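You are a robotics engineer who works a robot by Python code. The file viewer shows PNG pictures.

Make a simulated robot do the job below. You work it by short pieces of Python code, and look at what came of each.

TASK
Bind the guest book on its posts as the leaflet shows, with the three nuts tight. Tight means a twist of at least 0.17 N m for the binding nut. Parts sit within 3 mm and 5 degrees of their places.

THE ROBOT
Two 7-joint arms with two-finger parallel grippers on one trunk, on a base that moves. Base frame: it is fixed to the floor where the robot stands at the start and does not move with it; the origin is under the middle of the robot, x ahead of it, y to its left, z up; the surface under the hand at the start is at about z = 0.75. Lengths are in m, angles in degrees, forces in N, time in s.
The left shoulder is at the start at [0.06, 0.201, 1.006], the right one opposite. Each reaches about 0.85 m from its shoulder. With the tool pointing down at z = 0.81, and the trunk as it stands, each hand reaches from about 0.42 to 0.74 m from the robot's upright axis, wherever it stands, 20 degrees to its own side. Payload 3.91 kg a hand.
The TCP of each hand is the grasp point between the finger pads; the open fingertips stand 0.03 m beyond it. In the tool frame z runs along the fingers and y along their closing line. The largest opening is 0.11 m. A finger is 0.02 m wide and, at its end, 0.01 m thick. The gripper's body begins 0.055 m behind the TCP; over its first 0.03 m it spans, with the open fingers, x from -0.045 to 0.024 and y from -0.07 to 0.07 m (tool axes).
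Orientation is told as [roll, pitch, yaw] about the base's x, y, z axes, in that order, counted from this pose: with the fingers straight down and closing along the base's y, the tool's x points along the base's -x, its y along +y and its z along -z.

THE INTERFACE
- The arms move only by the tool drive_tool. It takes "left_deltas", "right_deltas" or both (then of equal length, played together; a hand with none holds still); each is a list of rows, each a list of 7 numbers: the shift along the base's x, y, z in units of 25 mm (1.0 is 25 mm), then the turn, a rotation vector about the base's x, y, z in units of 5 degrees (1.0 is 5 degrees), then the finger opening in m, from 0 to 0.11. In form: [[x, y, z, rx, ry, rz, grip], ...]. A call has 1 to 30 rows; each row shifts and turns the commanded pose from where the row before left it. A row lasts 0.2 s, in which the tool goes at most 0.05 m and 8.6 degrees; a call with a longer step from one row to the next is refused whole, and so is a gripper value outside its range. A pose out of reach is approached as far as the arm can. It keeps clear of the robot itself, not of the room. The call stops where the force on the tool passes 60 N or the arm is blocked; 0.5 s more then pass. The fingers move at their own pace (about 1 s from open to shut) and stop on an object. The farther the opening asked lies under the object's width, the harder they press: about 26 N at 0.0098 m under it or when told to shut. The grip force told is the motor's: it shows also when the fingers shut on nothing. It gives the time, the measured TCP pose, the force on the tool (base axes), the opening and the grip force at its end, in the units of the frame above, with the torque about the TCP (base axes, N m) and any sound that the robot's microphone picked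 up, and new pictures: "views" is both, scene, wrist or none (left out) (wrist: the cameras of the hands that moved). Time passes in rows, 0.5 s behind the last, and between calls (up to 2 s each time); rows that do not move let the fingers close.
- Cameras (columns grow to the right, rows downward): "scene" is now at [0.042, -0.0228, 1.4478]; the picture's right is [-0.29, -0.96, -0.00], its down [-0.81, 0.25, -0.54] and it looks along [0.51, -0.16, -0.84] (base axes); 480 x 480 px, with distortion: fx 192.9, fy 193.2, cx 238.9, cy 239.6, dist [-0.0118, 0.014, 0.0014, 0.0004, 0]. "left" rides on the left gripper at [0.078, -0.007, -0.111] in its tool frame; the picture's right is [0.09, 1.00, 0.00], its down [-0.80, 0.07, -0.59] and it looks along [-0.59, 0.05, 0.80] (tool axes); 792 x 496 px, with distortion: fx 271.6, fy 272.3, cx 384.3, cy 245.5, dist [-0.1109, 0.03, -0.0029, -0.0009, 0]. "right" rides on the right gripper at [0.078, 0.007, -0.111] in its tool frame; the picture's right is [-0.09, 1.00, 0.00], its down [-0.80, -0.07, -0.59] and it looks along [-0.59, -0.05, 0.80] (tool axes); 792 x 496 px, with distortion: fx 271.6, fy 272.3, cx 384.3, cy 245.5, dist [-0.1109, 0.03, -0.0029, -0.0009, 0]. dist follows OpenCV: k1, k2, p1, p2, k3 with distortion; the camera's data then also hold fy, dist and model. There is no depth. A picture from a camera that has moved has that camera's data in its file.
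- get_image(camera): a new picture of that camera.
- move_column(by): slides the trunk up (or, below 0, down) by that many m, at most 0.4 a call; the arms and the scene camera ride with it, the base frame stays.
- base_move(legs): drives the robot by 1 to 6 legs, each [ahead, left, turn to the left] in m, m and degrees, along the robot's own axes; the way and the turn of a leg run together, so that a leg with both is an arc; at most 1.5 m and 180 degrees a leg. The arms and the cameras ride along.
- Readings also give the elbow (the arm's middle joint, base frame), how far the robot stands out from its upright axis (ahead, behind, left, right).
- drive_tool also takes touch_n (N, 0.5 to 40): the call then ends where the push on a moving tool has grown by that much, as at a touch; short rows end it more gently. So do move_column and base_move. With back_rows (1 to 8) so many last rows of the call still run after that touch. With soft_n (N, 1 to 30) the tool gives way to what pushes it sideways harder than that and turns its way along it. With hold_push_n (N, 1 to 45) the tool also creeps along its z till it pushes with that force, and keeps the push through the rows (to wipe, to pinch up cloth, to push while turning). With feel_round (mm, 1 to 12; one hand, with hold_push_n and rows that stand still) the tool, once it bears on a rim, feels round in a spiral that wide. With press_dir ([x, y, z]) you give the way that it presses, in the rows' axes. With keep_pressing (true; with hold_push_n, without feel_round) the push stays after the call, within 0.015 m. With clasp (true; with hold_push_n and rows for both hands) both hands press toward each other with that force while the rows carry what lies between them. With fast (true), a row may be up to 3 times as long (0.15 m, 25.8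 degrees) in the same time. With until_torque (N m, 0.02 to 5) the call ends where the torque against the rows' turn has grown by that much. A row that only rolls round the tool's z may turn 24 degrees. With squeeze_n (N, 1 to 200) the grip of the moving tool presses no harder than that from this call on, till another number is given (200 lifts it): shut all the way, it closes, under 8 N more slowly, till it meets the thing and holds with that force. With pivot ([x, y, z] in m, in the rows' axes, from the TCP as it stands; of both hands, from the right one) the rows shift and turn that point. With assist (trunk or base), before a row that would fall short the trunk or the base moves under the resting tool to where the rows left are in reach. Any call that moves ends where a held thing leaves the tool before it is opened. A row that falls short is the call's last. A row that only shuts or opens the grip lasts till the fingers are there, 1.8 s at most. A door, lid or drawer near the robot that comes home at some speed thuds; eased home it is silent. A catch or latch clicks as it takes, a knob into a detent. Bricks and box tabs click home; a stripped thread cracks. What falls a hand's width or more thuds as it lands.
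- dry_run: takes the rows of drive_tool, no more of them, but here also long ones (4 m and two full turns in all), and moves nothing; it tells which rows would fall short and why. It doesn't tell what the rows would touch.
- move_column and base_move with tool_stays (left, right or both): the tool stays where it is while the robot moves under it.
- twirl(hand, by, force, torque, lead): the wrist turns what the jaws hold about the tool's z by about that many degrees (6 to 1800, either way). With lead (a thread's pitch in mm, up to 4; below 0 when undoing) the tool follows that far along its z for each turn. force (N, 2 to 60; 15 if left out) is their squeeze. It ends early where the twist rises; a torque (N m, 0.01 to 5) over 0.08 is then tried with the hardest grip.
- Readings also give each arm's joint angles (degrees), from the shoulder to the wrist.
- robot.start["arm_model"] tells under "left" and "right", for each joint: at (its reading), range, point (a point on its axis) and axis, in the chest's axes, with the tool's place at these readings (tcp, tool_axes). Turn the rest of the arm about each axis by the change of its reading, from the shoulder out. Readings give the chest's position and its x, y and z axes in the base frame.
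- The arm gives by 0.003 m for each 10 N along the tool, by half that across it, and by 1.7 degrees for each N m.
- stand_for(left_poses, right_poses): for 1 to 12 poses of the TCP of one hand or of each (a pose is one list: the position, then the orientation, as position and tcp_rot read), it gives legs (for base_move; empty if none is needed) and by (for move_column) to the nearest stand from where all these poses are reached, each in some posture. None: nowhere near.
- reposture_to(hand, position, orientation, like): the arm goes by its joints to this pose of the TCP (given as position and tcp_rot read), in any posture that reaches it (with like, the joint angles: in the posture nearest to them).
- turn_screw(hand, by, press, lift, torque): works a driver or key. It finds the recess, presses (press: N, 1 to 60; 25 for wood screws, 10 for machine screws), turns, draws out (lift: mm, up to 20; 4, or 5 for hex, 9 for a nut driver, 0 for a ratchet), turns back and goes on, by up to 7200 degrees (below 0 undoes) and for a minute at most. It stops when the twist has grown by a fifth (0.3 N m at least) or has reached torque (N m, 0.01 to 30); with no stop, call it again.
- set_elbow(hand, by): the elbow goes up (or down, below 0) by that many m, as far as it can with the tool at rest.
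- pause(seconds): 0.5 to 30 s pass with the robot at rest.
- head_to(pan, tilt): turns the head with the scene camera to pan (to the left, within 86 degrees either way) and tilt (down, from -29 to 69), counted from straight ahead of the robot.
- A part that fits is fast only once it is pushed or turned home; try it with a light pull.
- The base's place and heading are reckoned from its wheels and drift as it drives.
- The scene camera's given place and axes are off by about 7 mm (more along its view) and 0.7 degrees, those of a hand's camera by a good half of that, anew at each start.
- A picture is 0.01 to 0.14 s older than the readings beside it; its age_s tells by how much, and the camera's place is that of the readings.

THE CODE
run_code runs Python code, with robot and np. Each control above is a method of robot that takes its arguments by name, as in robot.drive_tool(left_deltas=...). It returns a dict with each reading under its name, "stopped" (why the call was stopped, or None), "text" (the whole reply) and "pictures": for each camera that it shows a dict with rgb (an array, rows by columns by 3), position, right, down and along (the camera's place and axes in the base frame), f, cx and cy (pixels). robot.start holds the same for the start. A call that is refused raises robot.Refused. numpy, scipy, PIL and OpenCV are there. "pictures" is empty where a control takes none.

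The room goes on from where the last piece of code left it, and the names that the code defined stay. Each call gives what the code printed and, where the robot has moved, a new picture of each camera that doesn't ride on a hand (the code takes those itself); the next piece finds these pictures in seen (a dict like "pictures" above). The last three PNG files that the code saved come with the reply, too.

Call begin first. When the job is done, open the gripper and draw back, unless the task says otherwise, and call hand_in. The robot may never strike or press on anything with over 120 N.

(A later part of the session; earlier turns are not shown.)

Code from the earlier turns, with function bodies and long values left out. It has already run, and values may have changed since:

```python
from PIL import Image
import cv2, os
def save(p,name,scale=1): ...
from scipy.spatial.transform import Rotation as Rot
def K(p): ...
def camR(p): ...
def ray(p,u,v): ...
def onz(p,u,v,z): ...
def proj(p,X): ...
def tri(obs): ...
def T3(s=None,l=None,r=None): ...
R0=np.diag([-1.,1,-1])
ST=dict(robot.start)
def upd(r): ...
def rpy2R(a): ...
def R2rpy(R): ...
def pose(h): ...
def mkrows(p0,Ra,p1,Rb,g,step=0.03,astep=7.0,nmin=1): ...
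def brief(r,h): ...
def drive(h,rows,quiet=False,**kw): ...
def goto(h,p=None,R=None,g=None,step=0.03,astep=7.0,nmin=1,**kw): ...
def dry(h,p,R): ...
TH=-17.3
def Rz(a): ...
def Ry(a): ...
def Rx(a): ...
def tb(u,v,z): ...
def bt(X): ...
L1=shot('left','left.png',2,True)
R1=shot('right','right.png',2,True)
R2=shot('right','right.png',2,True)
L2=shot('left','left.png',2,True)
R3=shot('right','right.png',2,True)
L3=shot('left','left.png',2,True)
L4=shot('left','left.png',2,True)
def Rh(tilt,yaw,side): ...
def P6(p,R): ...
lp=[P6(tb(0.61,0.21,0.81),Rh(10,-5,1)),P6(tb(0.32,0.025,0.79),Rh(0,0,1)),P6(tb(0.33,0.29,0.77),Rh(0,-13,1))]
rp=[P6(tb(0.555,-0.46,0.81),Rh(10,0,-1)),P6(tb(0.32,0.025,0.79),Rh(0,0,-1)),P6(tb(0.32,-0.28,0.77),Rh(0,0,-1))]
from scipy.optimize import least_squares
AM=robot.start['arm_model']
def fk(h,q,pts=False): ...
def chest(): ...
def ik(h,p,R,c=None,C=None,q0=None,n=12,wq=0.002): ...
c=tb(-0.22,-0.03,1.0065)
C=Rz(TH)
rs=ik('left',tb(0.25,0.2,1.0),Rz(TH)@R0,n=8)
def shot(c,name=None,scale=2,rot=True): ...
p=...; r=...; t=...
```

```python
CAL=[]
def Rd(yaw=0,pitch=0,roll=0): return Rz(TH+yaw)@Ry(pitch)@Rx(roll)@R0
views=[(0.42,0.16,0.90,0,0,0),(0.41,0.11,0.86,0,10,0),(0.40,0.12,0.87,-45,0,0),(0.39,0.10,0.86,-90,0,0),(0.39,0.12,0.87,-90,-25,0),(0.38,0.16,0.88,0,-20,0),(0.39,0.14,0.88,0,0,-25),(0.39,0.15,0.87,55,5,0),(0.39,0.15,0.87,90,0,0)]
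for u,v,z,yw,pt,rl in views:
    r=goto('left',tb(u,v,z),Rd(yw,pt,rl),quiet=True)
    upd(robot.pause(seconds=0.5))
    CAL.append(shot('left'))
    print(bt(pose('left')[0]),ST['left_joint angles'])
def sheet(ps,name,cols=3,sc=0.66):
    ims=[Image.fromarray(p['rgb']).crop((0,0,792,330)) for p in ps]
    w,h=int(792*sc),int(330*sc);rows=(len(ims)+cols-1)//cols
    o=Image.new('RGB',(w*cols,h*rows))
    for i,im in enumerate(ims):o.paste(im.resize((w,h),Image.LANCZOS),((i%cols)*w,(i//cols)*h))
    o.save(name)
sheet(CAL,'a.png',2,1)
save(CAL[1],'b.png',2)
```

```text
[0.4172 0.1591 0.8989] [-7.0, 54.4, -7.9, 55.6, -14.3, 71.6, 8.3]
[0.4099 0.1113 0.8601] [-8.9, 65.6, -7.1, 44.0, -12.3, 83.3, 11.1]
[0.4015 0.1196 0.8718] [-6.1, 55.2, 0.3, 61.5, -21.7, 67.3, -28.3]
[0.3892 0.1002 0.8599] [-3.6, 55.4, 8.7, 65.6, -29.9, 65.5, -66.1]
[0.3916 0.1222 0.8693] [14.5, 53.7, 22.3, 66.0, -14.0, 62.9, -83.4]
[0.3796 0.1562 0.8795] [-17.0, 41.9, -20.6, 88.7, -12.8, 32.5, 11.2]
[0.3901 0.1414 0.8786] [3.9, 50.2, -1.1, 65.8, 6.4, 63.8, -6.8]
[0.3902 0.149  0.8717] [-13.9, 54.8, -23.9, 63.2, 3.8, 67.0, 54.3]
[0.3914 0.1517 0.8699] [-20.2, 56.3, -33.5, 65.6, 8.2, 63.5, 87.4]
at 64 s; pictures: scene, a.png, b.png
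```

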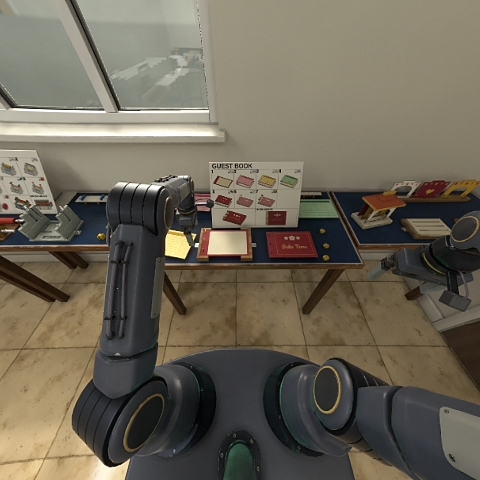

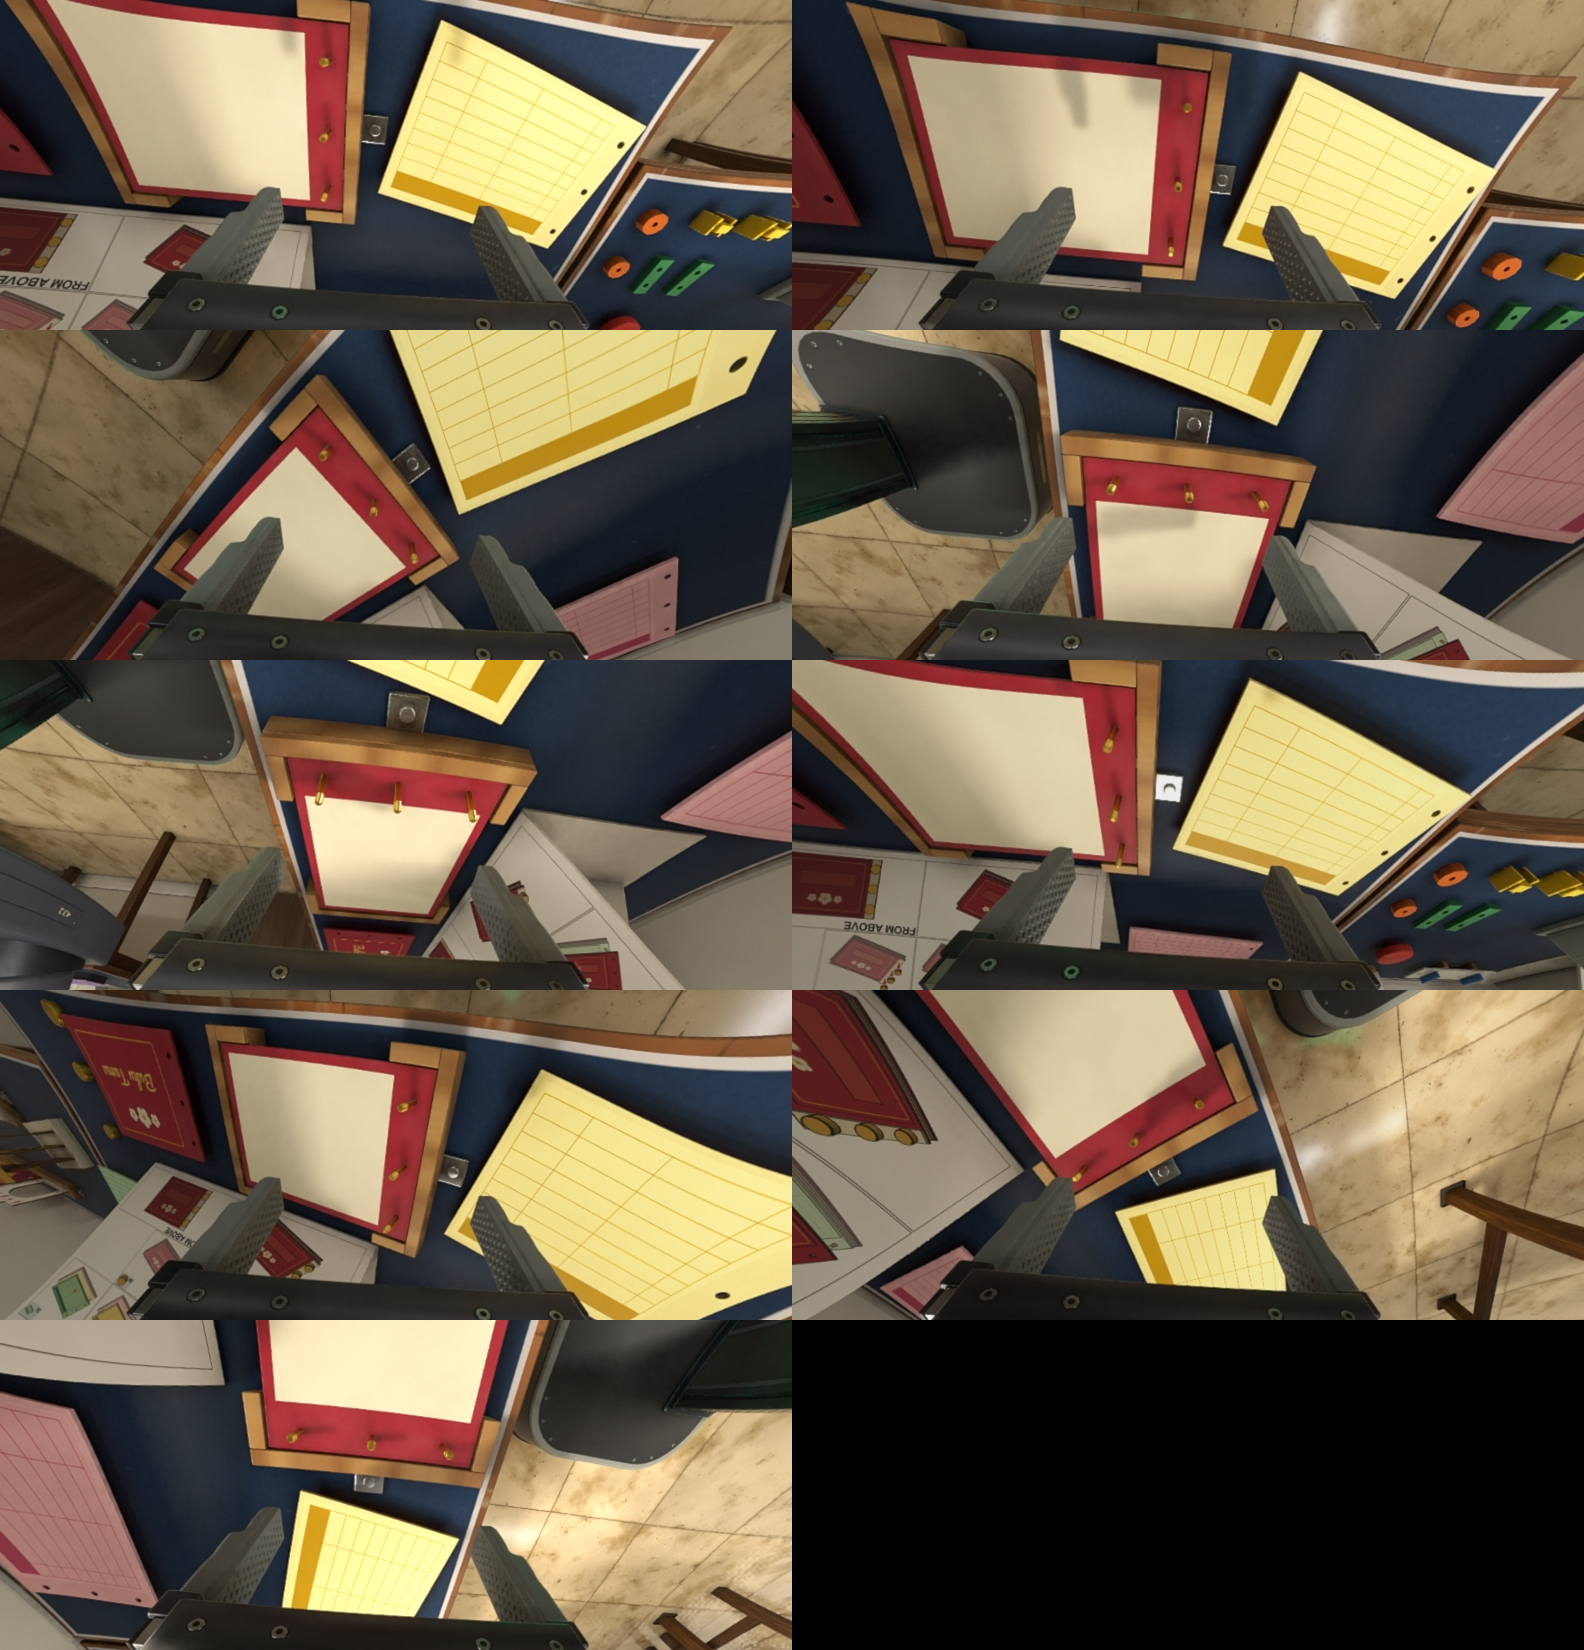

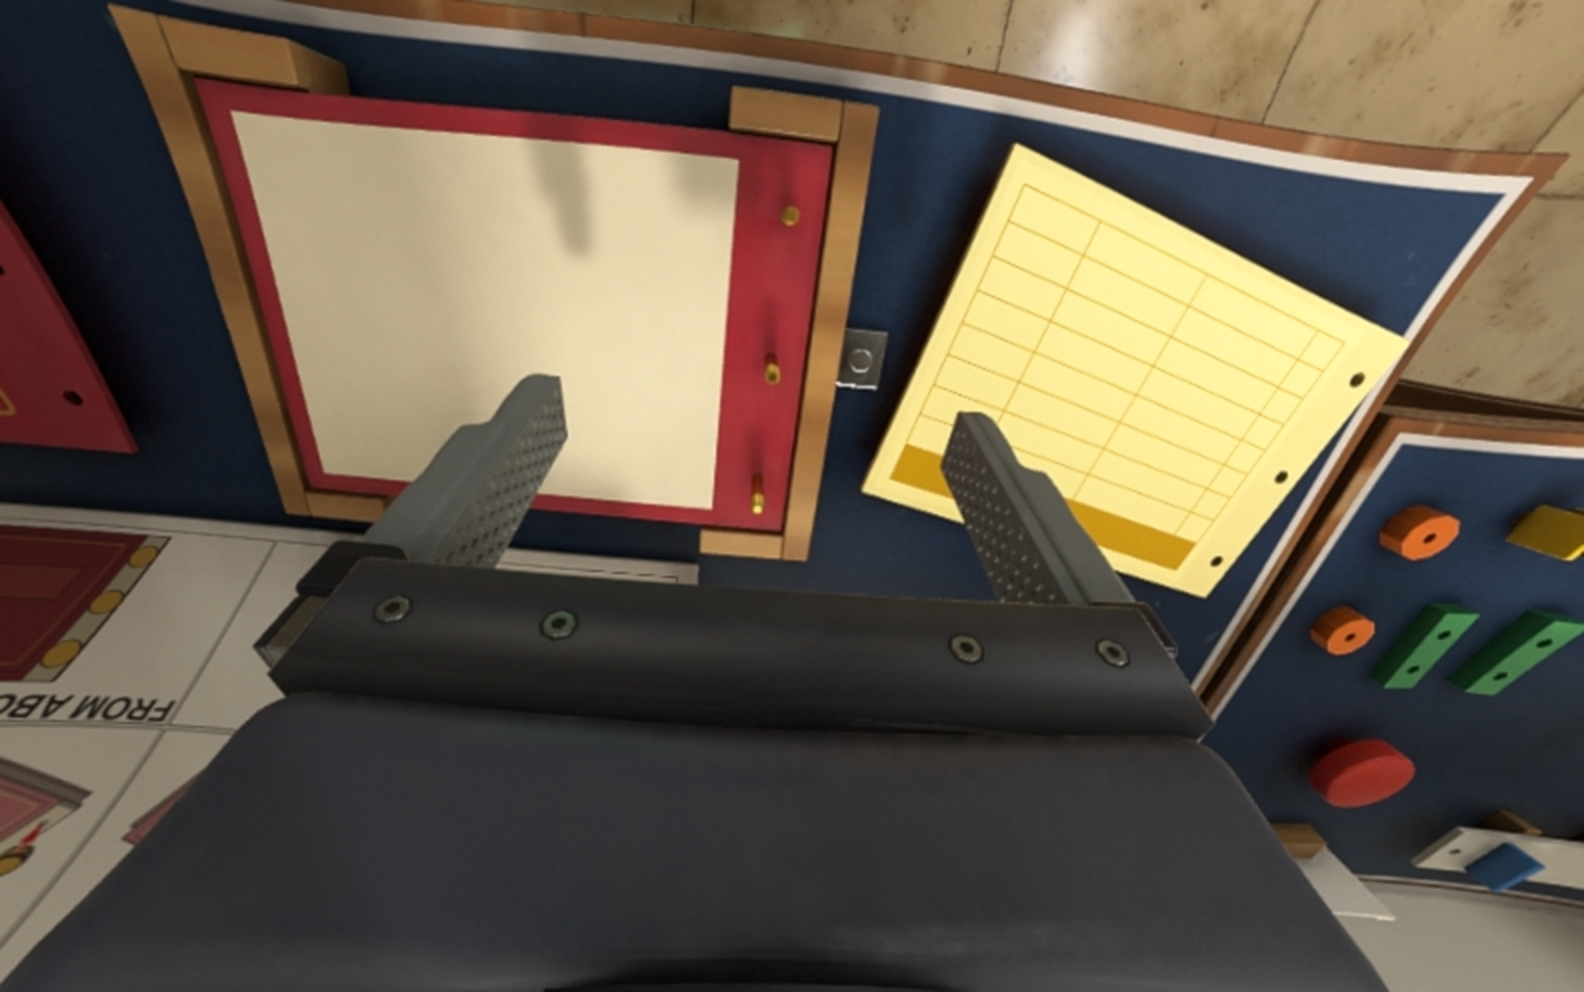

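```python
goto('left',tb(0.36,0.30,0.95),Rd(30),quiet=True)
goto('left',tb(0.28,0.40,1.0),Rd(0),quiet=True)
goto('right',tb(0.30,-0.25,1.0),Rd(0),quiet=True)
CALR=[]
views=[(0.40,-0.28,0.90,0,0,0),(0.40,-0.12,0.90,0,0,0),(0.38,-0.02,0.87,0,0,0),(0.38,0.0,0.87,45,0,0),(0.39,0.0,0.86,90,-15,0),(0.39,0.06,0.87,90,-30,0),(0.37,0.03,0.88,20,-22,0),(0.38,0.02,0.88,0,-5,25),(0.38,-0.08,0.87,-50,0,0),(0.38,-0.16,0.87,-90,0,0)]
for u,v,z,yw,pt,rl in views:
    r=goto('right',tb(u,v,z),Rd(yw,pt,rl),quiet=True)
    upd(robot.pause(seconds=0.5))
    CALR.append(shot('right'))
    print(bt(pose('right')[0]),ST['right_joint angles'],ST['chest position'])
sheet(CALR,'a.png',2,1)
```

```text
[ 0.3991 -0.2778  0.899 ] [3.8, 51.4, 8.3, 59.0, -28.1, 72.3, 9.3] [-0.2107, 0.0375, 1.0066]
[ 0.4024 -0.1226  0.9005] [-10.6, 59.1, 9.7, 54.1, -28.7, 75.3, 24.2] [-0.2105, 0.0379, 1.0069]
[ 0.3788 -0.0204  0.8693] [-19.5, 65.3, 9.1, 54.5, -28.0, 71.1, 34.8] [-0.2109, 0.0368, 1.0069]
[0.3814 0.0012 0.8704] [-18.9, 68.8, 16.0, 49.7, -34.2, 75.1, -7.4] [-0.2108, 0.0368, 1.0069]
[0.391  0.0005 0.8606] [-6.6, 68.6, 30.9, 54.6, -36.3, 66.9, -54.9] [-0.2116, 0.0359, 1.005]
[0.3903 0.059  0.8688] [-5.0, 71.9, 37.5, 53.5, -30.4, 60.0, -57.9] [-0.2116, 0.0359, 1.005]
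[0.3695 0.0291 0.8796] [-29.0, 56.3, 0.5, 75.5, -33.3, 39.8, 28.6] [-0.2118, 0.0379, 1.0052]
[0.3814 0.021  0.8812] [-12.1, 60.2, 15.2, 64.5, -12.4, 51.1, 23.5] [-0.2117, 0.0376, 1.0052]
[ 0.3798 -0.0822  0.8697] [-21.5, 60.0, -7.4, 60.4, -13.5, 66.5, 72.5] [-0.2117, 0.0377, 1.0052]
[ 0.3792 -0.1593  0.8699] [-19.6, 55.7, -17.1, 65.5, -6.4, 63.6, 100.9] [-0.2118, 0.0375, 1.0052]
at 93 s; pictures: scene, a.png
```

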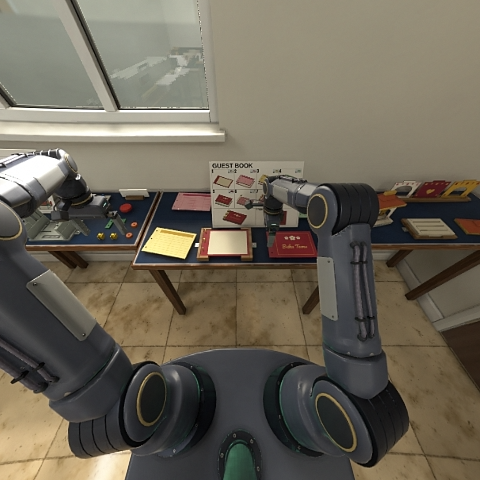

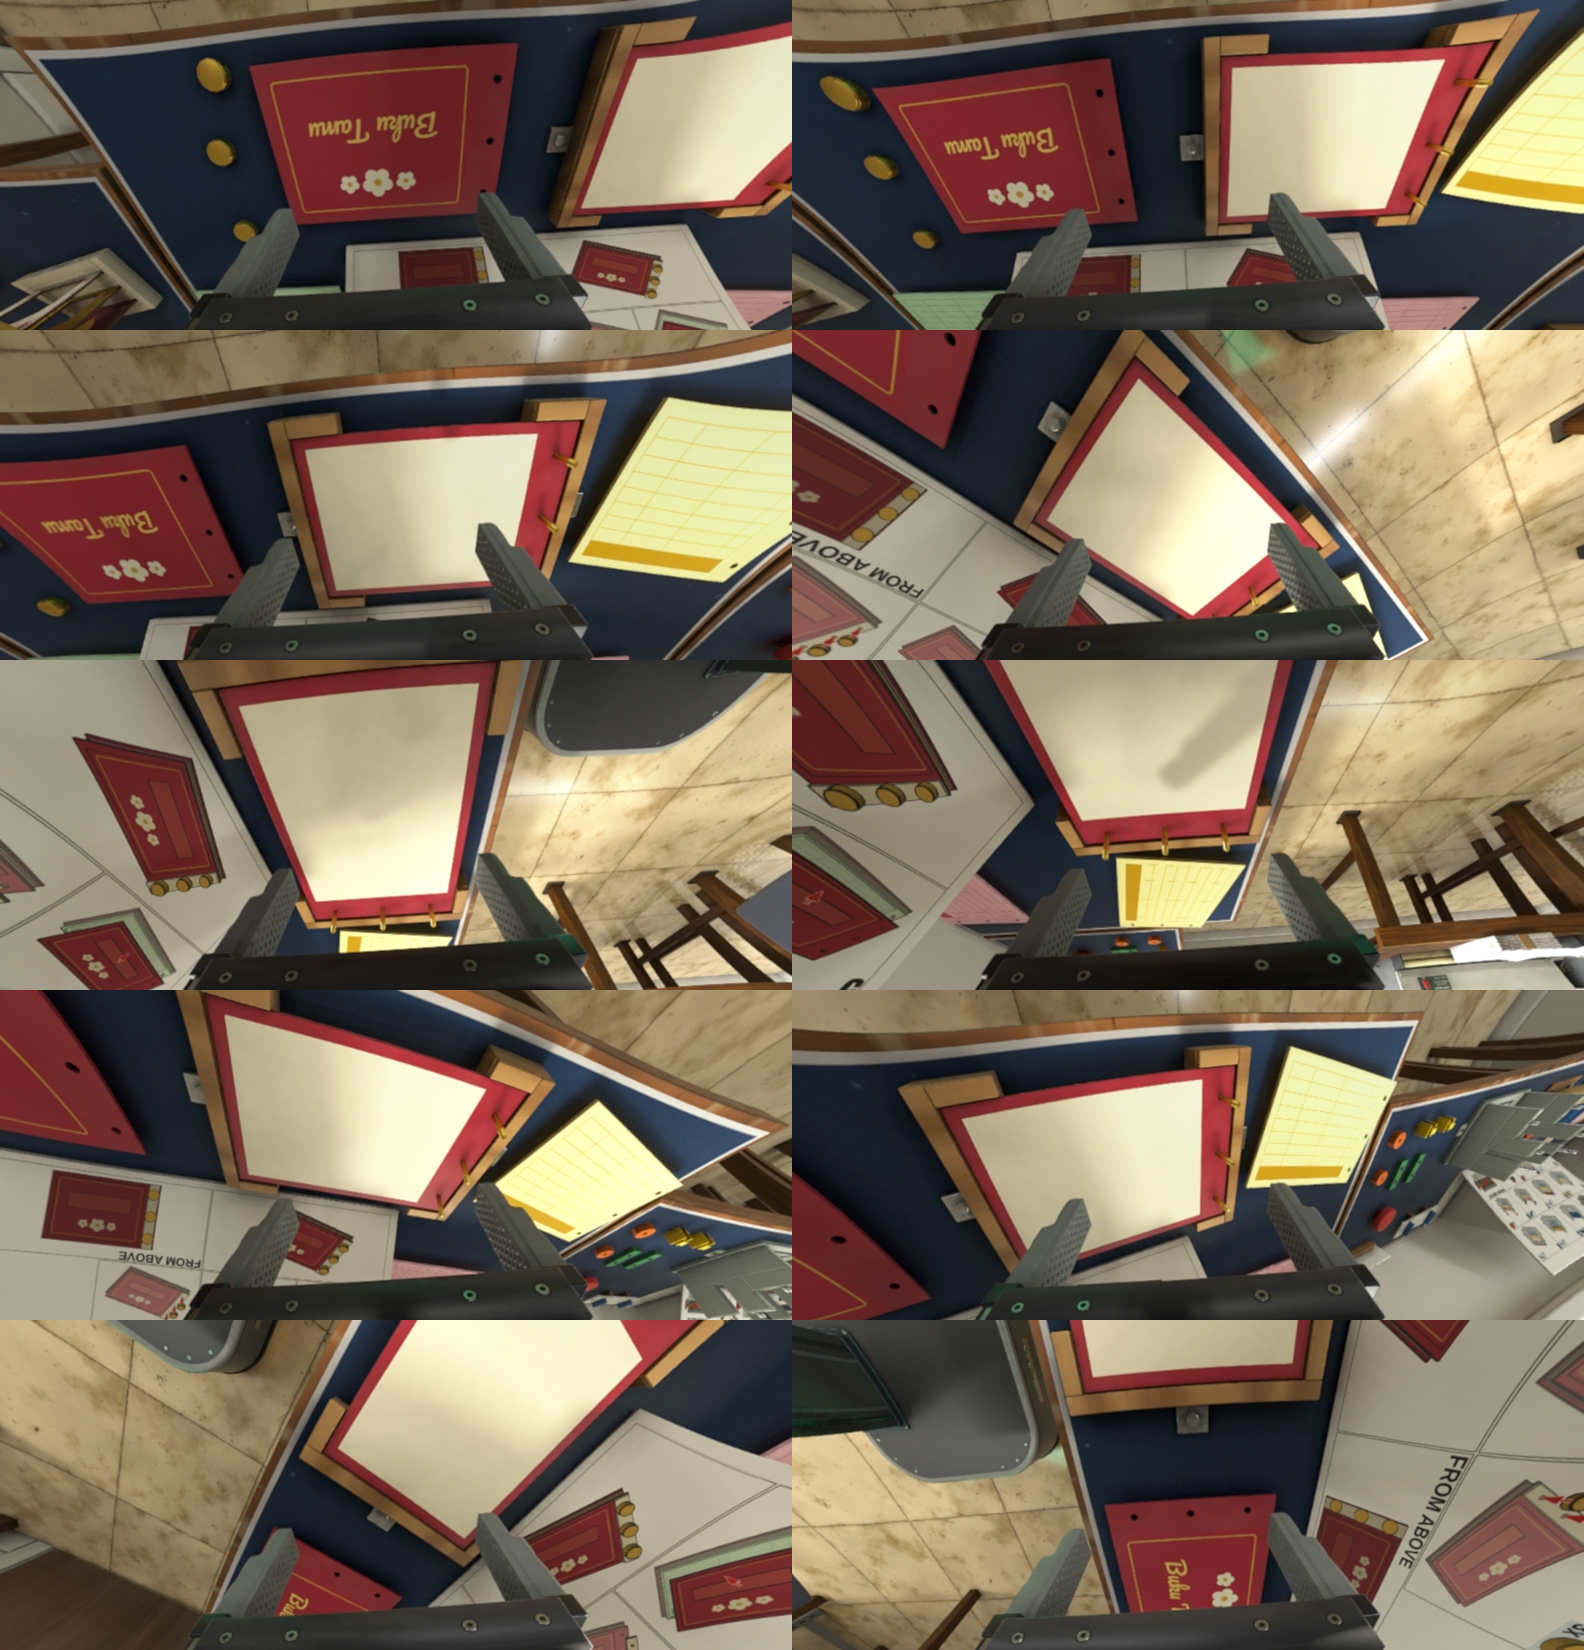

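```python
from scipy.ndimage import map_coordinates, gaussian_filter
CC={'left':np.zeros(6),'right':np.zeros(6),'scene':np.zeros(6)}
def cpose(p,cc=None,d=None):
    if '_R' not in p: p['_R']=camR(p)
    R=p['_R'];o=np.array(p['position'],float)
    cc=CC[p.get('cam','scene')] if cc is None else cc
    if d is None: d=p.get('d')
    if d is not None: cc=cc+d
    return o+R@cc[:3],R@Rot.from_rotvec(cc[3:]).as_matrix()
def proj(p,X,cc=None,d=None):
    o,R=cpose(p,cc,d);Xc=(np.atleast_2d(X)-o)@R
    x=Xc[:,0]/Xc[:,2];y=Xc[:,1]/Xc[:,2];k1,k2,p1,p2,k3=p['dist'];r2=x*x+y*y;f=1+k1*r2+k2*r2*r2
    return np.stack([p['f']*(x*f+2*p1*x*y+p2*(r2+2*x*x))+p['cx'],p['fy']*(y*f+p1*(r2+2*y*y)+2*p2*x*y)+p['cy']],1)
def ray(p,u,v):
    x=cv2.undistortPointsIter(np.array([[[u,v]]],float),K(p),np.array(p['dist'],float),None,None,(cv2.TERM_CRITERIA_COUNT|cv2.TERM_CRITERIA_EPS,100,1e-10))[0,0]
    o,R=cpose(p);d=R@np.array([x[0],x[1],1.]);return o,d/np.linalg.norm(d)
def onz(p,u,v,z):
    o,d=ray(p,u,v);return o+d*(z-o[2])/d[2]
def tri(obs):
    A=np.zeros((3,3));b=np.zeros(3)
    for p,u,v in obs:
        o,d=ray(p,u,v);M=np.eye(3)-np.outer(d,d);A+=M;b+=M@o
    X=np.linalg.solve(A,b)
    return X,np.array([np.linalg.norm(proj(p,X)[0]-[u,v]) for p,u,v in obs])
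def cs(lst,x,y): return lst[int(y//330)*2+int(x//792)],x%792,y%330
OB={'cFL':[cs(CAL,*a) for a in[(304,32),(1161.5,79.5),(296,447),(1096,501),(306,796),(1084,698),(394,1075),(1206,1065),(471,1422)]]+[cs(CALR,*a) for a in[(1445,60),(537,433),(448,893),(1246,809),(486,1090),(1202,1079)]],
'cBL':[cs(CAL,*a) for a in[(309,201),(1148.5,254.5),(406,567),(1268,519),(1104,855),(380,1226),(1056,1158),(275,1400)]]+[cs(CALR,*a) for a in[(1374,210),(1191,616),(313,901),(1082,821),(419,1202),(1200,1214),(642,1359)]],
'cFR':[cs(CAL,*a) for a in[(907.5,56),(185,574),(228,1052)]]+[cs(CALR,*a) for a in[(635,58),(1232,67),(305,449),(1141,378),(479,683),(225,1014),(960,1116),(337,1448),(1084,1377)]],
'cBR':[cs(CAL,*a) for a in[(135,186),(953.5,236.5),(933,842)]]+[cs(CALR,*a) for a in[(580,208),(1227,216),(334,591),(1046,520),(239,707),(248,1175),(465,1537),(1293,1364)]],
'yBR':[cs(CAL,*a) for a in[(379,193),(1223.5,245),(459,513),(1277,424),(501,724),(1174,850),(445,1233),(1116,1211),(300,1491)]]+[cs(CALR,*a) for a in[(1441,192),(569,562),(1247,1187)]],
'yFR':[cs(CAL,*a) for a in[(442,21),(1300,71.5),(1251,679),(542,1070),(1275,1170),(458,1538)]]+[cs(CALR,*a) for a in[(667,398),(597,1101),(1290,1047)]]}
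names=list(OB);X0=np.array([tri(OB[n])[0] for n in names])
def f(x):
    cc={'left':x[:6],'right':x[6:12]};X=x[12:].reshape(-1,3);r=[]
    for i,n in enumerate(names):
        for p,u,v in OB[n]: r+=list(proj(p,X[i],cc[p['cam']])[0]-[u,v])
    return np.r_[r,x[:3]/0.005,x[3:6]/0.01,x[6:9]/0.005,x[9:12]/0.01]
x0=np.r_[np.zeros(12),X0.ravel()];print(np.std(f(x0)))
o=least_squares(f,x0,x_scale=0.001);print(np.std(o.fun),o.x[:6],o.x[6:12])
CC['left']=o.x[:6];CC['right']=o.x[6:12]
PT=dict(zip(names,o.x[12:].reshape(-1,3)))
for n in names:print(n,bt(PT[n]),tri(OB[n])[1].round(1))
```

```text
4.320500693720678
1.4703950421648149 [ 0.0009 -0.0002  0.0055  0.0023  0.0096  0.0009] [-0.0024 -0.0013 -0.0047  0.0029  0.0113  0.0016]
cFL [0.3341 0.0974 0.7744] [0.8 1.5 1.4 0.8 2.4 0.7 0.4 1.4 0.3 0.9 0.9 1.1 0.3 1.1 0.6]
cBL [0.4665 0.0953 0.7735] [0.8 1.2 1.2 3.  1.5 2.3 3.1 0.5 9.3 1.2 1.4 1.8 3.9 2.5 4.8]
cFR [ 0.331  -0.0721  0.7745] [0.7 5.3 1.  1.8 1.2 1.8 1.4 2.4 1.2 2.8 0.5 7. ]
cBR [ 0.4625 -0.0744  0.7759] [1.2 1.3 0.9 0.3 0.5 1.8 0.4 0.4 0.8 2.8 1.7]
yBR [0.4545 0.1597 0.7698] [0.7 1.4 0.6 0.8 1.  0.7 0.7 3.2 1.7 1.  2.  1.5]
yFR [0.3175 0.1933 0.7679] [0.3 0.8 1.8 0.8 1.5 1.4 1.6 1.6 0.7]
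at 93 s; pictures: none, as the robot has not moved
```

```python
GM={}
for c,poly in dict(left=[(0,335),(125,325),(145,280),(185,255),(222,208),(262,180),(287,182),(290,222),(258,278),(490,292),(464,232),(474,199),(498,200),(535,235),(570,293),(595,300),(620,335),(792,335),(792,496),(0,496)],
                   right=[(0,335),(170,325),(190,288),(205,285),(232,240),(272,203),(298,202),(305,232),(288,290),(497,278),(470,225),(474,188),(498,188),(530,212),(565,268),(595,285),(605,335),(792,335),(792,496),(0,496)]).items():
    m=np.zeros((496,792),np.uint8);cv2.fillPoly(m,[np.array(poly,np.int32)],1);GM[c]=cv2.dilate(m,np.ones((7,7),np.uint8))
def lin(p):
    if '_lin' not in p: p['_lin']=(p['rgb']/255.)**2.2
    return p['_lin']
def edgepts(p,A,B,inside,chan,sign,w=4,n=24,thr=0.05,t0=0.06,t1=0.94,mask=True):
    """edge points of the segment A-B; sign=+1: chan is higher on the inside"""
    img=lin(p)@np.array(chan,float);ts=np.linspace(t0,t1,n);X=A[None]+(B-A)[None]*ts[:,None]
    o,R=cpose(p);Xc=(X-o)@R
    uv=proj(p,X);uv2=proj(p,X+(B-A)*1e-3);ui=proj(p,X+inside*1e-3);out=[]
    s=np.arange(-w-3,w+3.01,0.25)
    for i in range(n):
        if Xc[i,2]<0.02 or np.hypot(*Xc[i,:2])/Xc[i,2]>1.7: continue
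        u=uv[i]
        if not(w+4<u[0]<img.shape[1]-w-5 and w+4<u[1]<img.shape[0]-w-5):continue
        if mask and p['cam'] in GM and GM[p['cam']][int(u[1]),int(u[0])]:continue
        t=uv2[i]-u;t/=np.linalg.norm(t);nr=np.array([-t[1],t[0]])
        if nr@(ui[i]-u)<0:nr=-nr
        pr=np.mean([map_coordinates(img,[(u[1]+s*nr[1]+k*t[1]),(u[0]+s*nr[0]+k*t[0])],order=1) for k in(-1.5,-.5,.5,1.5)],0)*sign
        g=np.gradient(gaussian_filter(pr,2));g2=g.copy();g2[:12]=0;g2[-12:]=0;j=int(np.argmax(g2))
        lo,hi=max(j-9,0),min(j+9,len(s)-1)
        if j<=12 or j>=len(s)-13 or pr[hi]-pr[lo]<thr:continue
        gg=np.clip(g[lo:hi+1],0,None);sj=(gg*s[lo:hi+1]).sum()/gg.sum()
        out.append((ts[i],u+sj*nr,nr))
    return out
def rect(x):
    c=np.array(x[:3]);R=Rz(TH+x[3]);a,b=x[4]/2,x[5]/2
    return [c+R@np.array(v) for v in[(-a,-b,0),(-a,b,0),(a,b,0),(a,-b,0)]]
cream=np.r_[np.mean([PT[n] for n in('cFL','cBL','cFR','cBR')],0),1.2,0.132,0.170]
bc=[onz(CAL[0],*a,0.769) for a in[(399,171),(390,188),(544,222),(537,235)]]
print([bt(b) for b in bc])
band=np.r_[np.mean(bc,0),-13.5,0.017,0.17]
ALL=CAL+CALR
def collect(w):
    E=[]
    for vi,p in enumerate(ALL):
        for k,(x,ch,sg,th) in enumerate([(cream,(0,1,0),1,0.1),(band,(0,0,1),-1,0.08)]):
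            C4=rect(x)
            for e in range(4):
                A,B=C4[e],C4[(e+1)%4];ins=np.array(x[:3])-(A+B)/2;ins/=np.linalg.norm(ins)
                pts=edgepts(p,A,B,ins,ch,sg,w,n=int(max(3,np.linalg.norm(A-B)/0.008)),thr=th,t0=.2 if np.linalg.norm(A-B)<.03 else .05,t1=.8 if np.linalg.norm(A-B)<.03 else .95)
                if pts:E.append((vi,k,e,np.array([a[0] for a in pts]),np.array([a[1] for a in pts]),np.array([a[2] for a in pts])))
    return E
def solve(E,sp=0.0006,sa=0.002):
    def f(x,parts=False):
        cc={'left':x[:6],'right':x[6:12]};rs=[rect(x[12:18]),rect(x[18:24])];D=x[24:].reshape(-1,6);r=[]
        for vi,k,e,ts,uv,nr in E:
            A,B=rs[k][e],rs[k][(e+1)%4];p=ALL[vi]
            r.append(((proj(p,A+(B-A)*ts[:,None],cc[p['cam']],D[vi])-uv)*nr).sum(1))
        r=np.concatenate(r)
        if parts:return r
        r=r/0.4;r=np.sign(r)*np.sqrt(np.log1p(r*r))*0.5
        return np.r_[r,x[:3]/0.005,x[3:6]/0.01,x[6:9]/0.005,x[9:12]/0.01,(D[:,:3]/sp).ravel(),(D[:,3:]/sa).ravel()]
    x0=np.r_[CC['left'],CC['right'],cream,band,np.concatenate([p.get('d',np.zeros(6)) for p in ALL])]
    sc=np.ones(len(x0))*0.001;sc[15]=sc[21]=0.2
    o=least_squares(f,x0,x_scale=sc,max_nfev=15);return o.x,f(o.x,True)
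import time
for w in(6,4,2):
    t=time.time();E=collect(w);x,r=solve(E)
    CC['left'],CC['right'],cream,band=x[:6],x[6:12],x[12:18],x[18:24]
    for p,d in zip(ALL,x[24:].reshape(-1,6)):p['d']=d
    print(len(r),np.median(abs(r)),CC['left'],CC['right'],bt(cream[:3]),cream[3:],bt(band[:3]),band[3:],time.time()-t)
D=x[24:].reshape(-1,6);print(D*1000)
```

```text
[array([0.4315, 0.1766, 0.769 ]), array([0.4488, 0.1703, 0.769 ]), array([0.4703, 0.3376, 0.769 ]), array([0.4871, 0.3369, 0.769 ])]
1424 0.06072525111694804 [ 0.0026 -0.0006  0.0054 -0.0001  0.006  -0.0061] [-0.0008 -0.0008 -0.0049  0.0036  0.0043  0.0003] [0.3988 0.0114 0.7741] [-0.9161  0.1317  0.1697] [0.4589 0.2528 0.7689] [-13.5017   0.0179   0.1662] 16.82345724105835
1416 0.05538667655508882 [ 0.0026 -0.0006  0.0053 -0.0002  0.0061 -0.0058] [-0.0008 -0.0008 -0.0049  0.0036  0.0041  0.0004] [0.3988 0.0114 0.7741] [-0.9185  0.1315  0.1695] [0.4589 0.2528 0.7689] [-13.5093   0.0179   0.1661] 18.523961544036865
1421 0.05266415910832249 [ 0.0026 -0.0006  0.0053 -0.0001  0.0061 -0.0058] [-0.0008 -0.0008 -0.0049  0.0036  0.0041  0.0004] [0.3988 0.0114 0.7741] [-0.9182  0.1315  0.1695] [0.4589 0.2528 0.7689] [-13.5083   0.0179   0.1661] 9.115386486053467
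[[-0.0711  0.245  -0.2152 -0.2906 -0.7822  0.2178]
 [ 0.583  -0.1816  1.0181  0.4105  1.1781 -0.2711]
 [-0.2029 -0.4282 -0.3085  1.2013  0.255  -0.5322]
 [ 0.472   0.1943 -0.0581 -0.4576  1.3572  0.1094]
 [-0.3723 -0.0238 -0.4223 -0.9275 -0.4173 -0.4543]
 [ 0.2708  0.2148  0.0897 -0.3014  0.4304  0.8088]
 [-0.1377 -0.2239  0.4301  0.5961 -0.4964  0.8772]
 [-0.7314  0.4714 -0.2748 -0.9361 -1.9437 -0.933 ]
 [ 0.2265 -0.2762 -0.1828  0.7     0.664  -0.0555]
 [-0.0481  0.0405  0.0731 -0.1561 -0.7422 -0.1644]
 [ 0.3207 -0.0324 -0.3677  0.3882  1.1413  0.3888]
 [-0.1793 -0.8063  0.0185  1.5715 -0.3595 -0.6018]
 [ 0.149   0.0515  0.0288 -0.1544  0.2964  0.2401]
 [ 0.1191  0.1093 -0.1176 -0.5318  0.0684  0.3323]
 [ 0.3931  0.3208 -0.2531  0.0634  1.2566  0.1554]
 [-0.2699  0.0959  0.9478 -0.2604 -0.0353  0.2864]
 [-0.3857  0.2015 -0.7242 -0.3056 -0.9397 -0.1115]
 [ 0.0596  0.1706  0.3822 -0.8463 -0.1343 -0.2835]
 [-0.17   -0.1624 -0.058   0.3749 -0.3878 -0.2265]]
at 93 s; pictures: none, as the robot has not moved
```

```python
from PIL import ImageDraw
TH=-18.22; cream[3]+=0.92; band[3]+=0.92
print(bt(cream[:3]),cream[3])
def ortho(p,z,u0,u1,v0,v1,res=0.0002,grid=0.01,gain=1.0):
    us=np.arange(u1,u0,-res);vs=np.arange(v1,v0,-res);U,V=np.meshgrid(us,vs,indexing='ij')
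    X=np.stack([U.ravel(),V.ravel(),np.full(U.size,z)],1)@Rz(TH).T
    uv=proj(p,X).astype(np.float32).reshape(U.shape+(2,))
    a=cv2.remap(p['rgb'],uv[...,0],uv[...,1],cv2.INTER_CUBIC)
    im=Image.fromarray(np.clip(a*gain,0,255).astype(np.uint8));d=ImageDraw.Draw(im)
    if grid:
        for u in np.arange(np.ceil(u0/grid)*grid,u1,grid):
            y=(u1-u)/res;d.line([(0,y),(10,y)],fill=(0,255,255));d.text((12,y-5),'%d'%round(u*1000),fill=(0,255,255))
            for v in np.arange(np.ceil(v0/grid)*grid,v1,grid):
                xx=(v1-v)/res;d.point([(xx,y),(xx+1,y),(xx-1,y),(xx,y+1),(xx,y-1)],fill=(0,255,255))
        for v in np.arange(np.ceil(v0/grid)*grid,v1,grid):
            xx=(v1-v)/res;d.line([(xx,0),(xx,10)],fill=(0,255,255));d.text((xx-8,12),'%d'%round(v*1000),fill=(0,255,255))
    return im
def hcat(ims,name=None):
    o=Image.new('RGB',(sum(i.width+4 for i in ims),max(i.height for i in ims)));x=0
    for i in ims:o.paste(i,(x,0));x+=i.width+4
    if name:o.save(name)
    return o
def vcat(ims,name=None):
    o=Image.new('RGB',(max(i.width for i in ims),sum(i.height+4 for i in ims)));y=0
    for i in ims:o.paste(i,(0,y));y+=i.height+4
    if name:o.save(name)
    return o
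hcat([ortho(CAL[i],0.774,0.305,0.495,0.08,0.15) for i in(1,3,4,8)],'a.png')
hcat([ortho(CAL[i],0.800,0.305,0.495,0.08,0.15) for i in(1,3,4,8)],'b.png')
ortho(CAL[1],0.769,0.28,0.52,0.15,0.42,res=0.00025).save('c.png')
```

```text
[0.3986 0.0178 0.7741] 0.0017587608983253844
at 93 s; pictures: a.png, b.png, c.png
```

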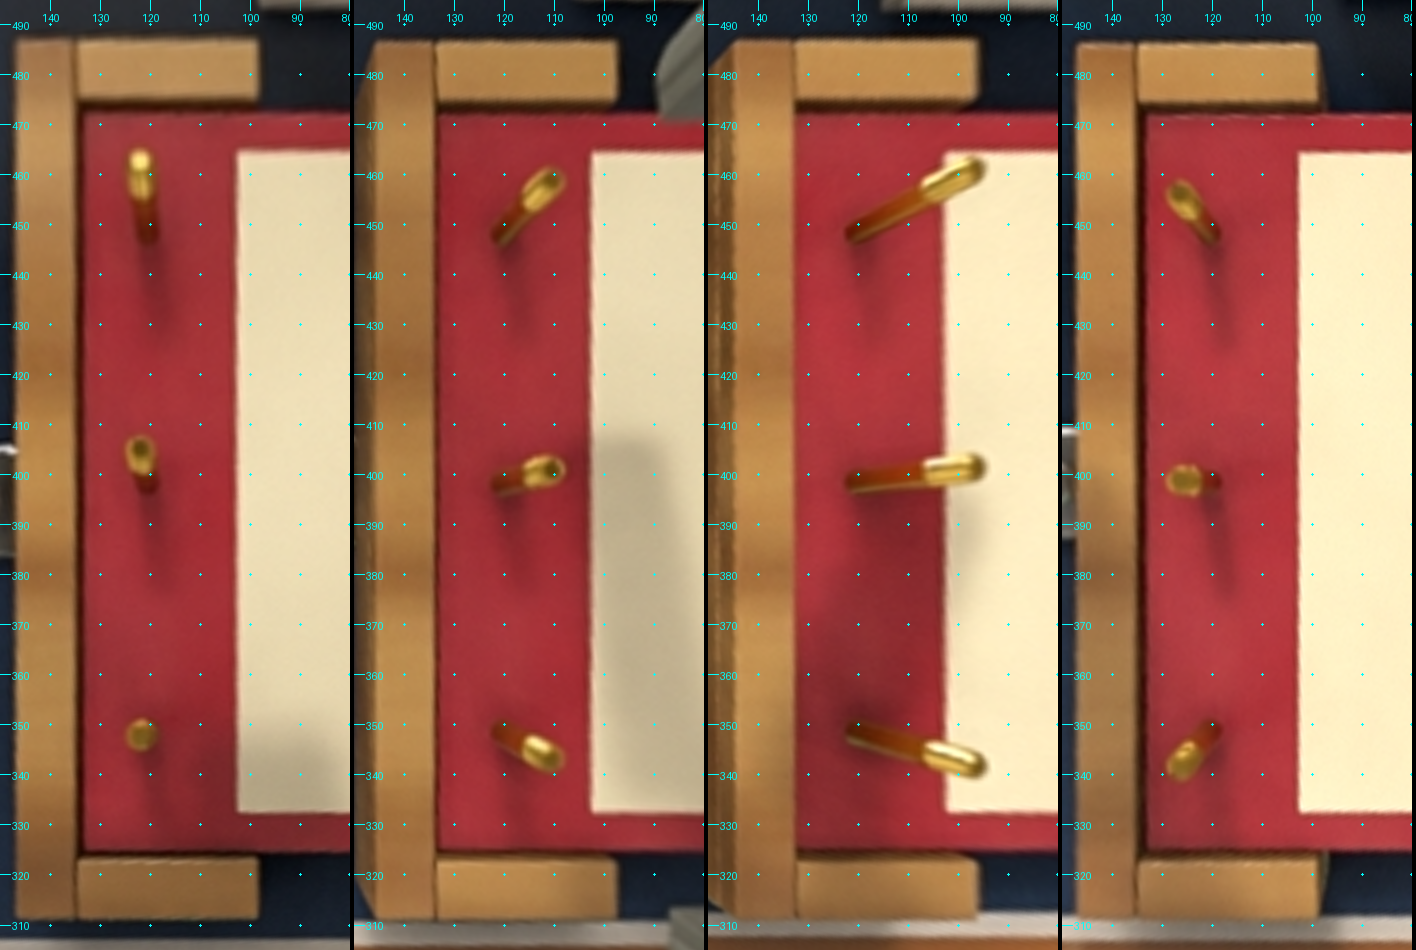

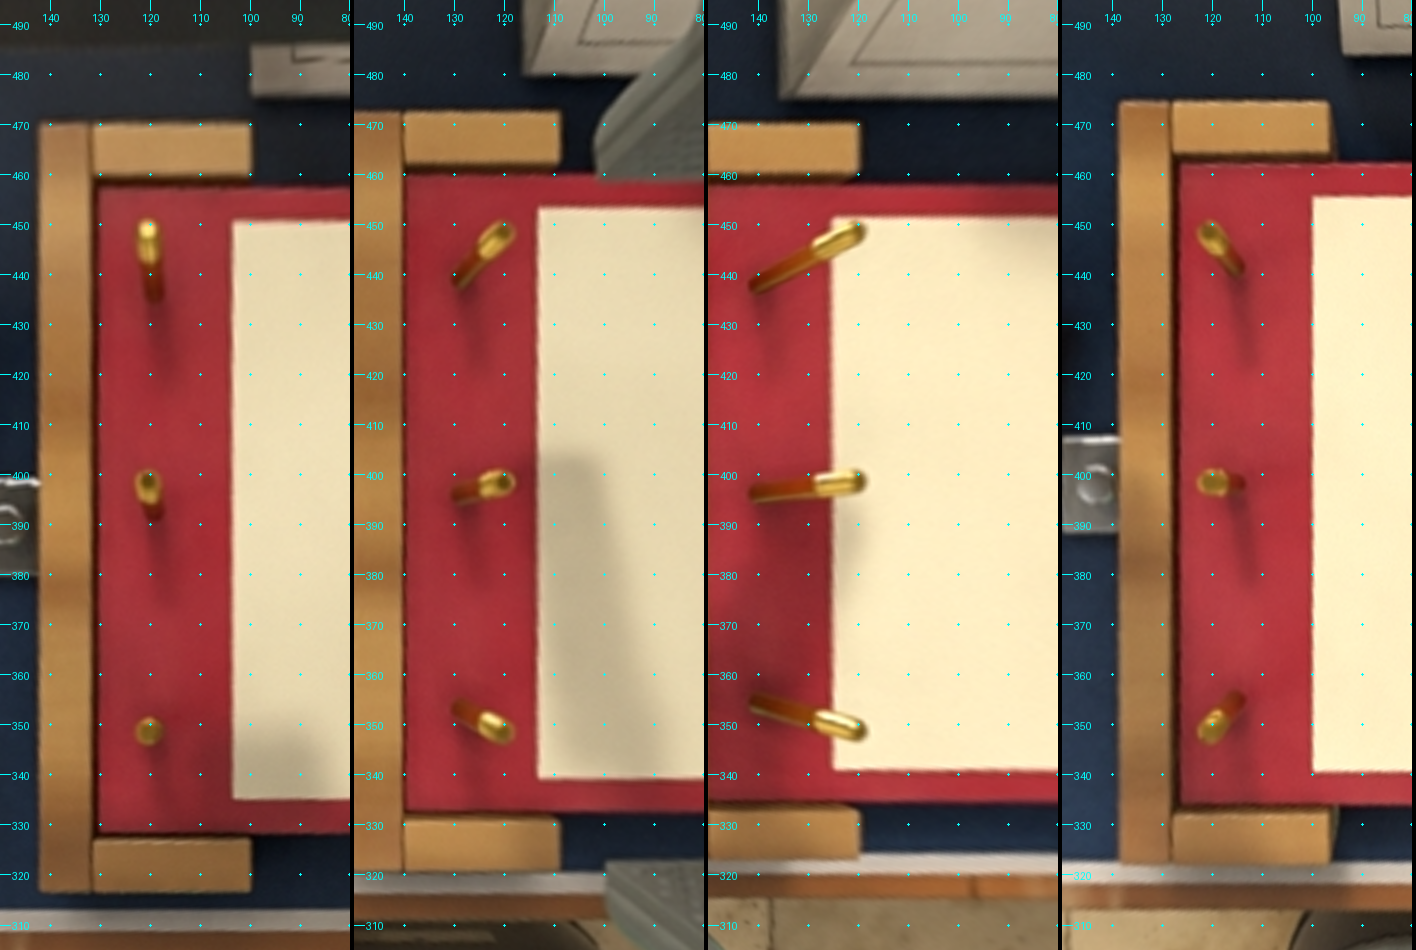

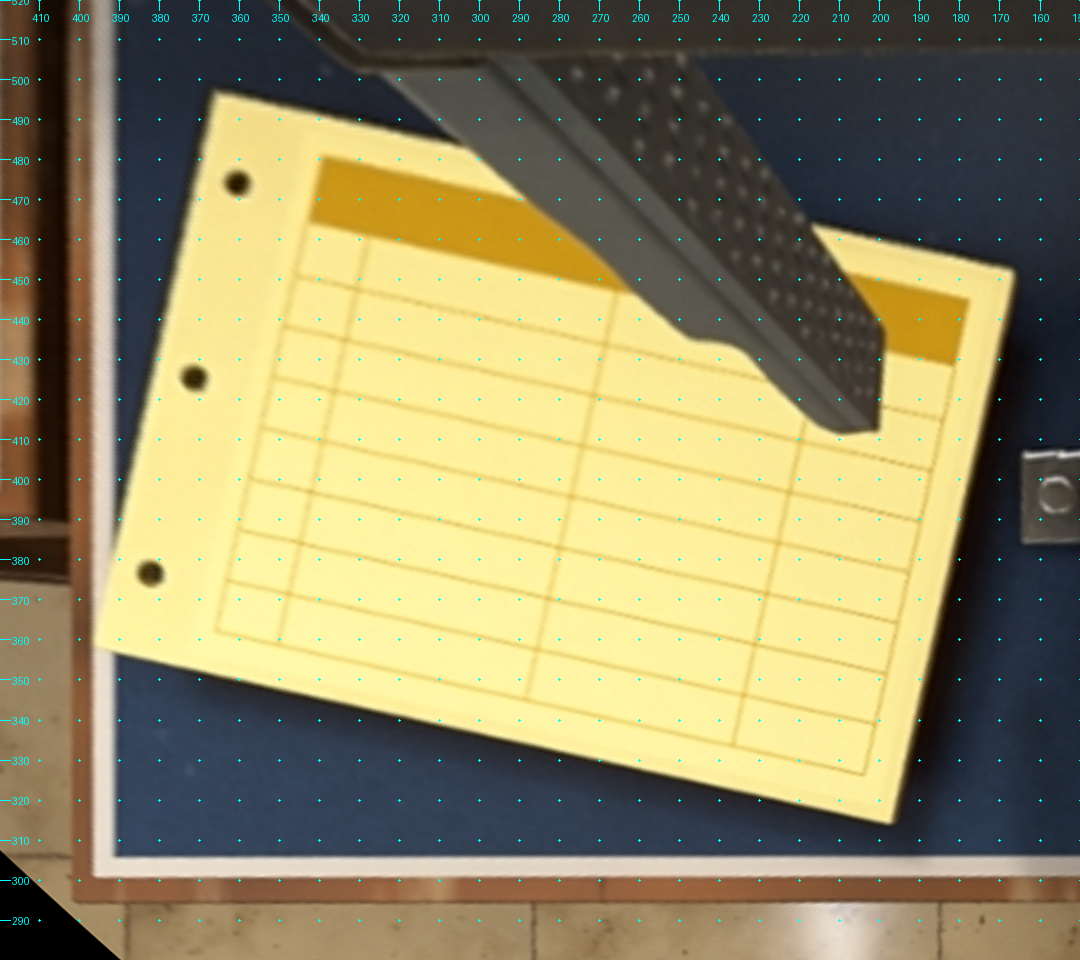

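```python
goto('right',tb(0.30,-0.15,0.98),Rd(0),quiet=True)
goto('right',tb(0.27,-0.08,1.02),Rd(90,-50),quiet=True)
goto('left',tb(0.27,0.30,0.97),Rd(-45),quiet=True)
goto('left',tb(0.27,0.13,0.93),Rd(-90))
upd(robot.pause(seconds=0.5))
G1=shot('right','a.png',2)
G1['other']=pose('left')
def toolortho(p,T,R,x0=0.0,yr=(-0.1,0.1),zr=(-0.25,0.05),res=0.00025):
    zs=np.arange(zr[0],zr[1],res);ys=np.arange(yr[0],yr[1],res);Z,Y=np.meshgrid(zs,ys,indexing='ij')
    X=T+np.stack([np.full(Z.size,x0),Y.ravel(),Z.ravel()],1)@R.T
    uv=proj(p,X).astype(np.float32).reshape(Z.shape+(2,))
    im=Image.fromarray(cv2.remap(p['rgb'],uv[...,0],uv[...,1],cv2.INTER_CUBIC));d=ImageDraw.Draw(im)
    for z in np.arange(zr[0],zr[1],0.01):
        y=(z-zr[0])/res;d.text((2,y-5),'%d'%round(z*1000),fill=(0,255,255))
        for yy in np.arange(yr[0],yr[1],0.01):
            x=(yy-yr[0])/res;d.point([(x,y),(x+1,y),(x-1,y),(x,y+1),(x,y-1)],fill=(0,255,255))
    for yy in np.arange(yr[0],yr[1],0.01):d.text(((yy-yr[0])/res-8,im.height-14),'%d'%round(yy*1000),fill=(0,255,255))
    return im
toolortho(G1,*G1['other'],x0=-0.01).save('b.png')
```

```text
left t 103.6 p [0.2968, 0.0395, 0.9297] rot [-0.1, 0.0, -108.0] F [0.4, 0.6, -0.5] T [-0.01, -0.05, -0.01] gap 0.1101 gf 0.1 stopped: None
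   >> left joints allow a turn about the tool's z of: [120.0, -300.0]
at 104 s; pictures: scene, a.png, b.png
```

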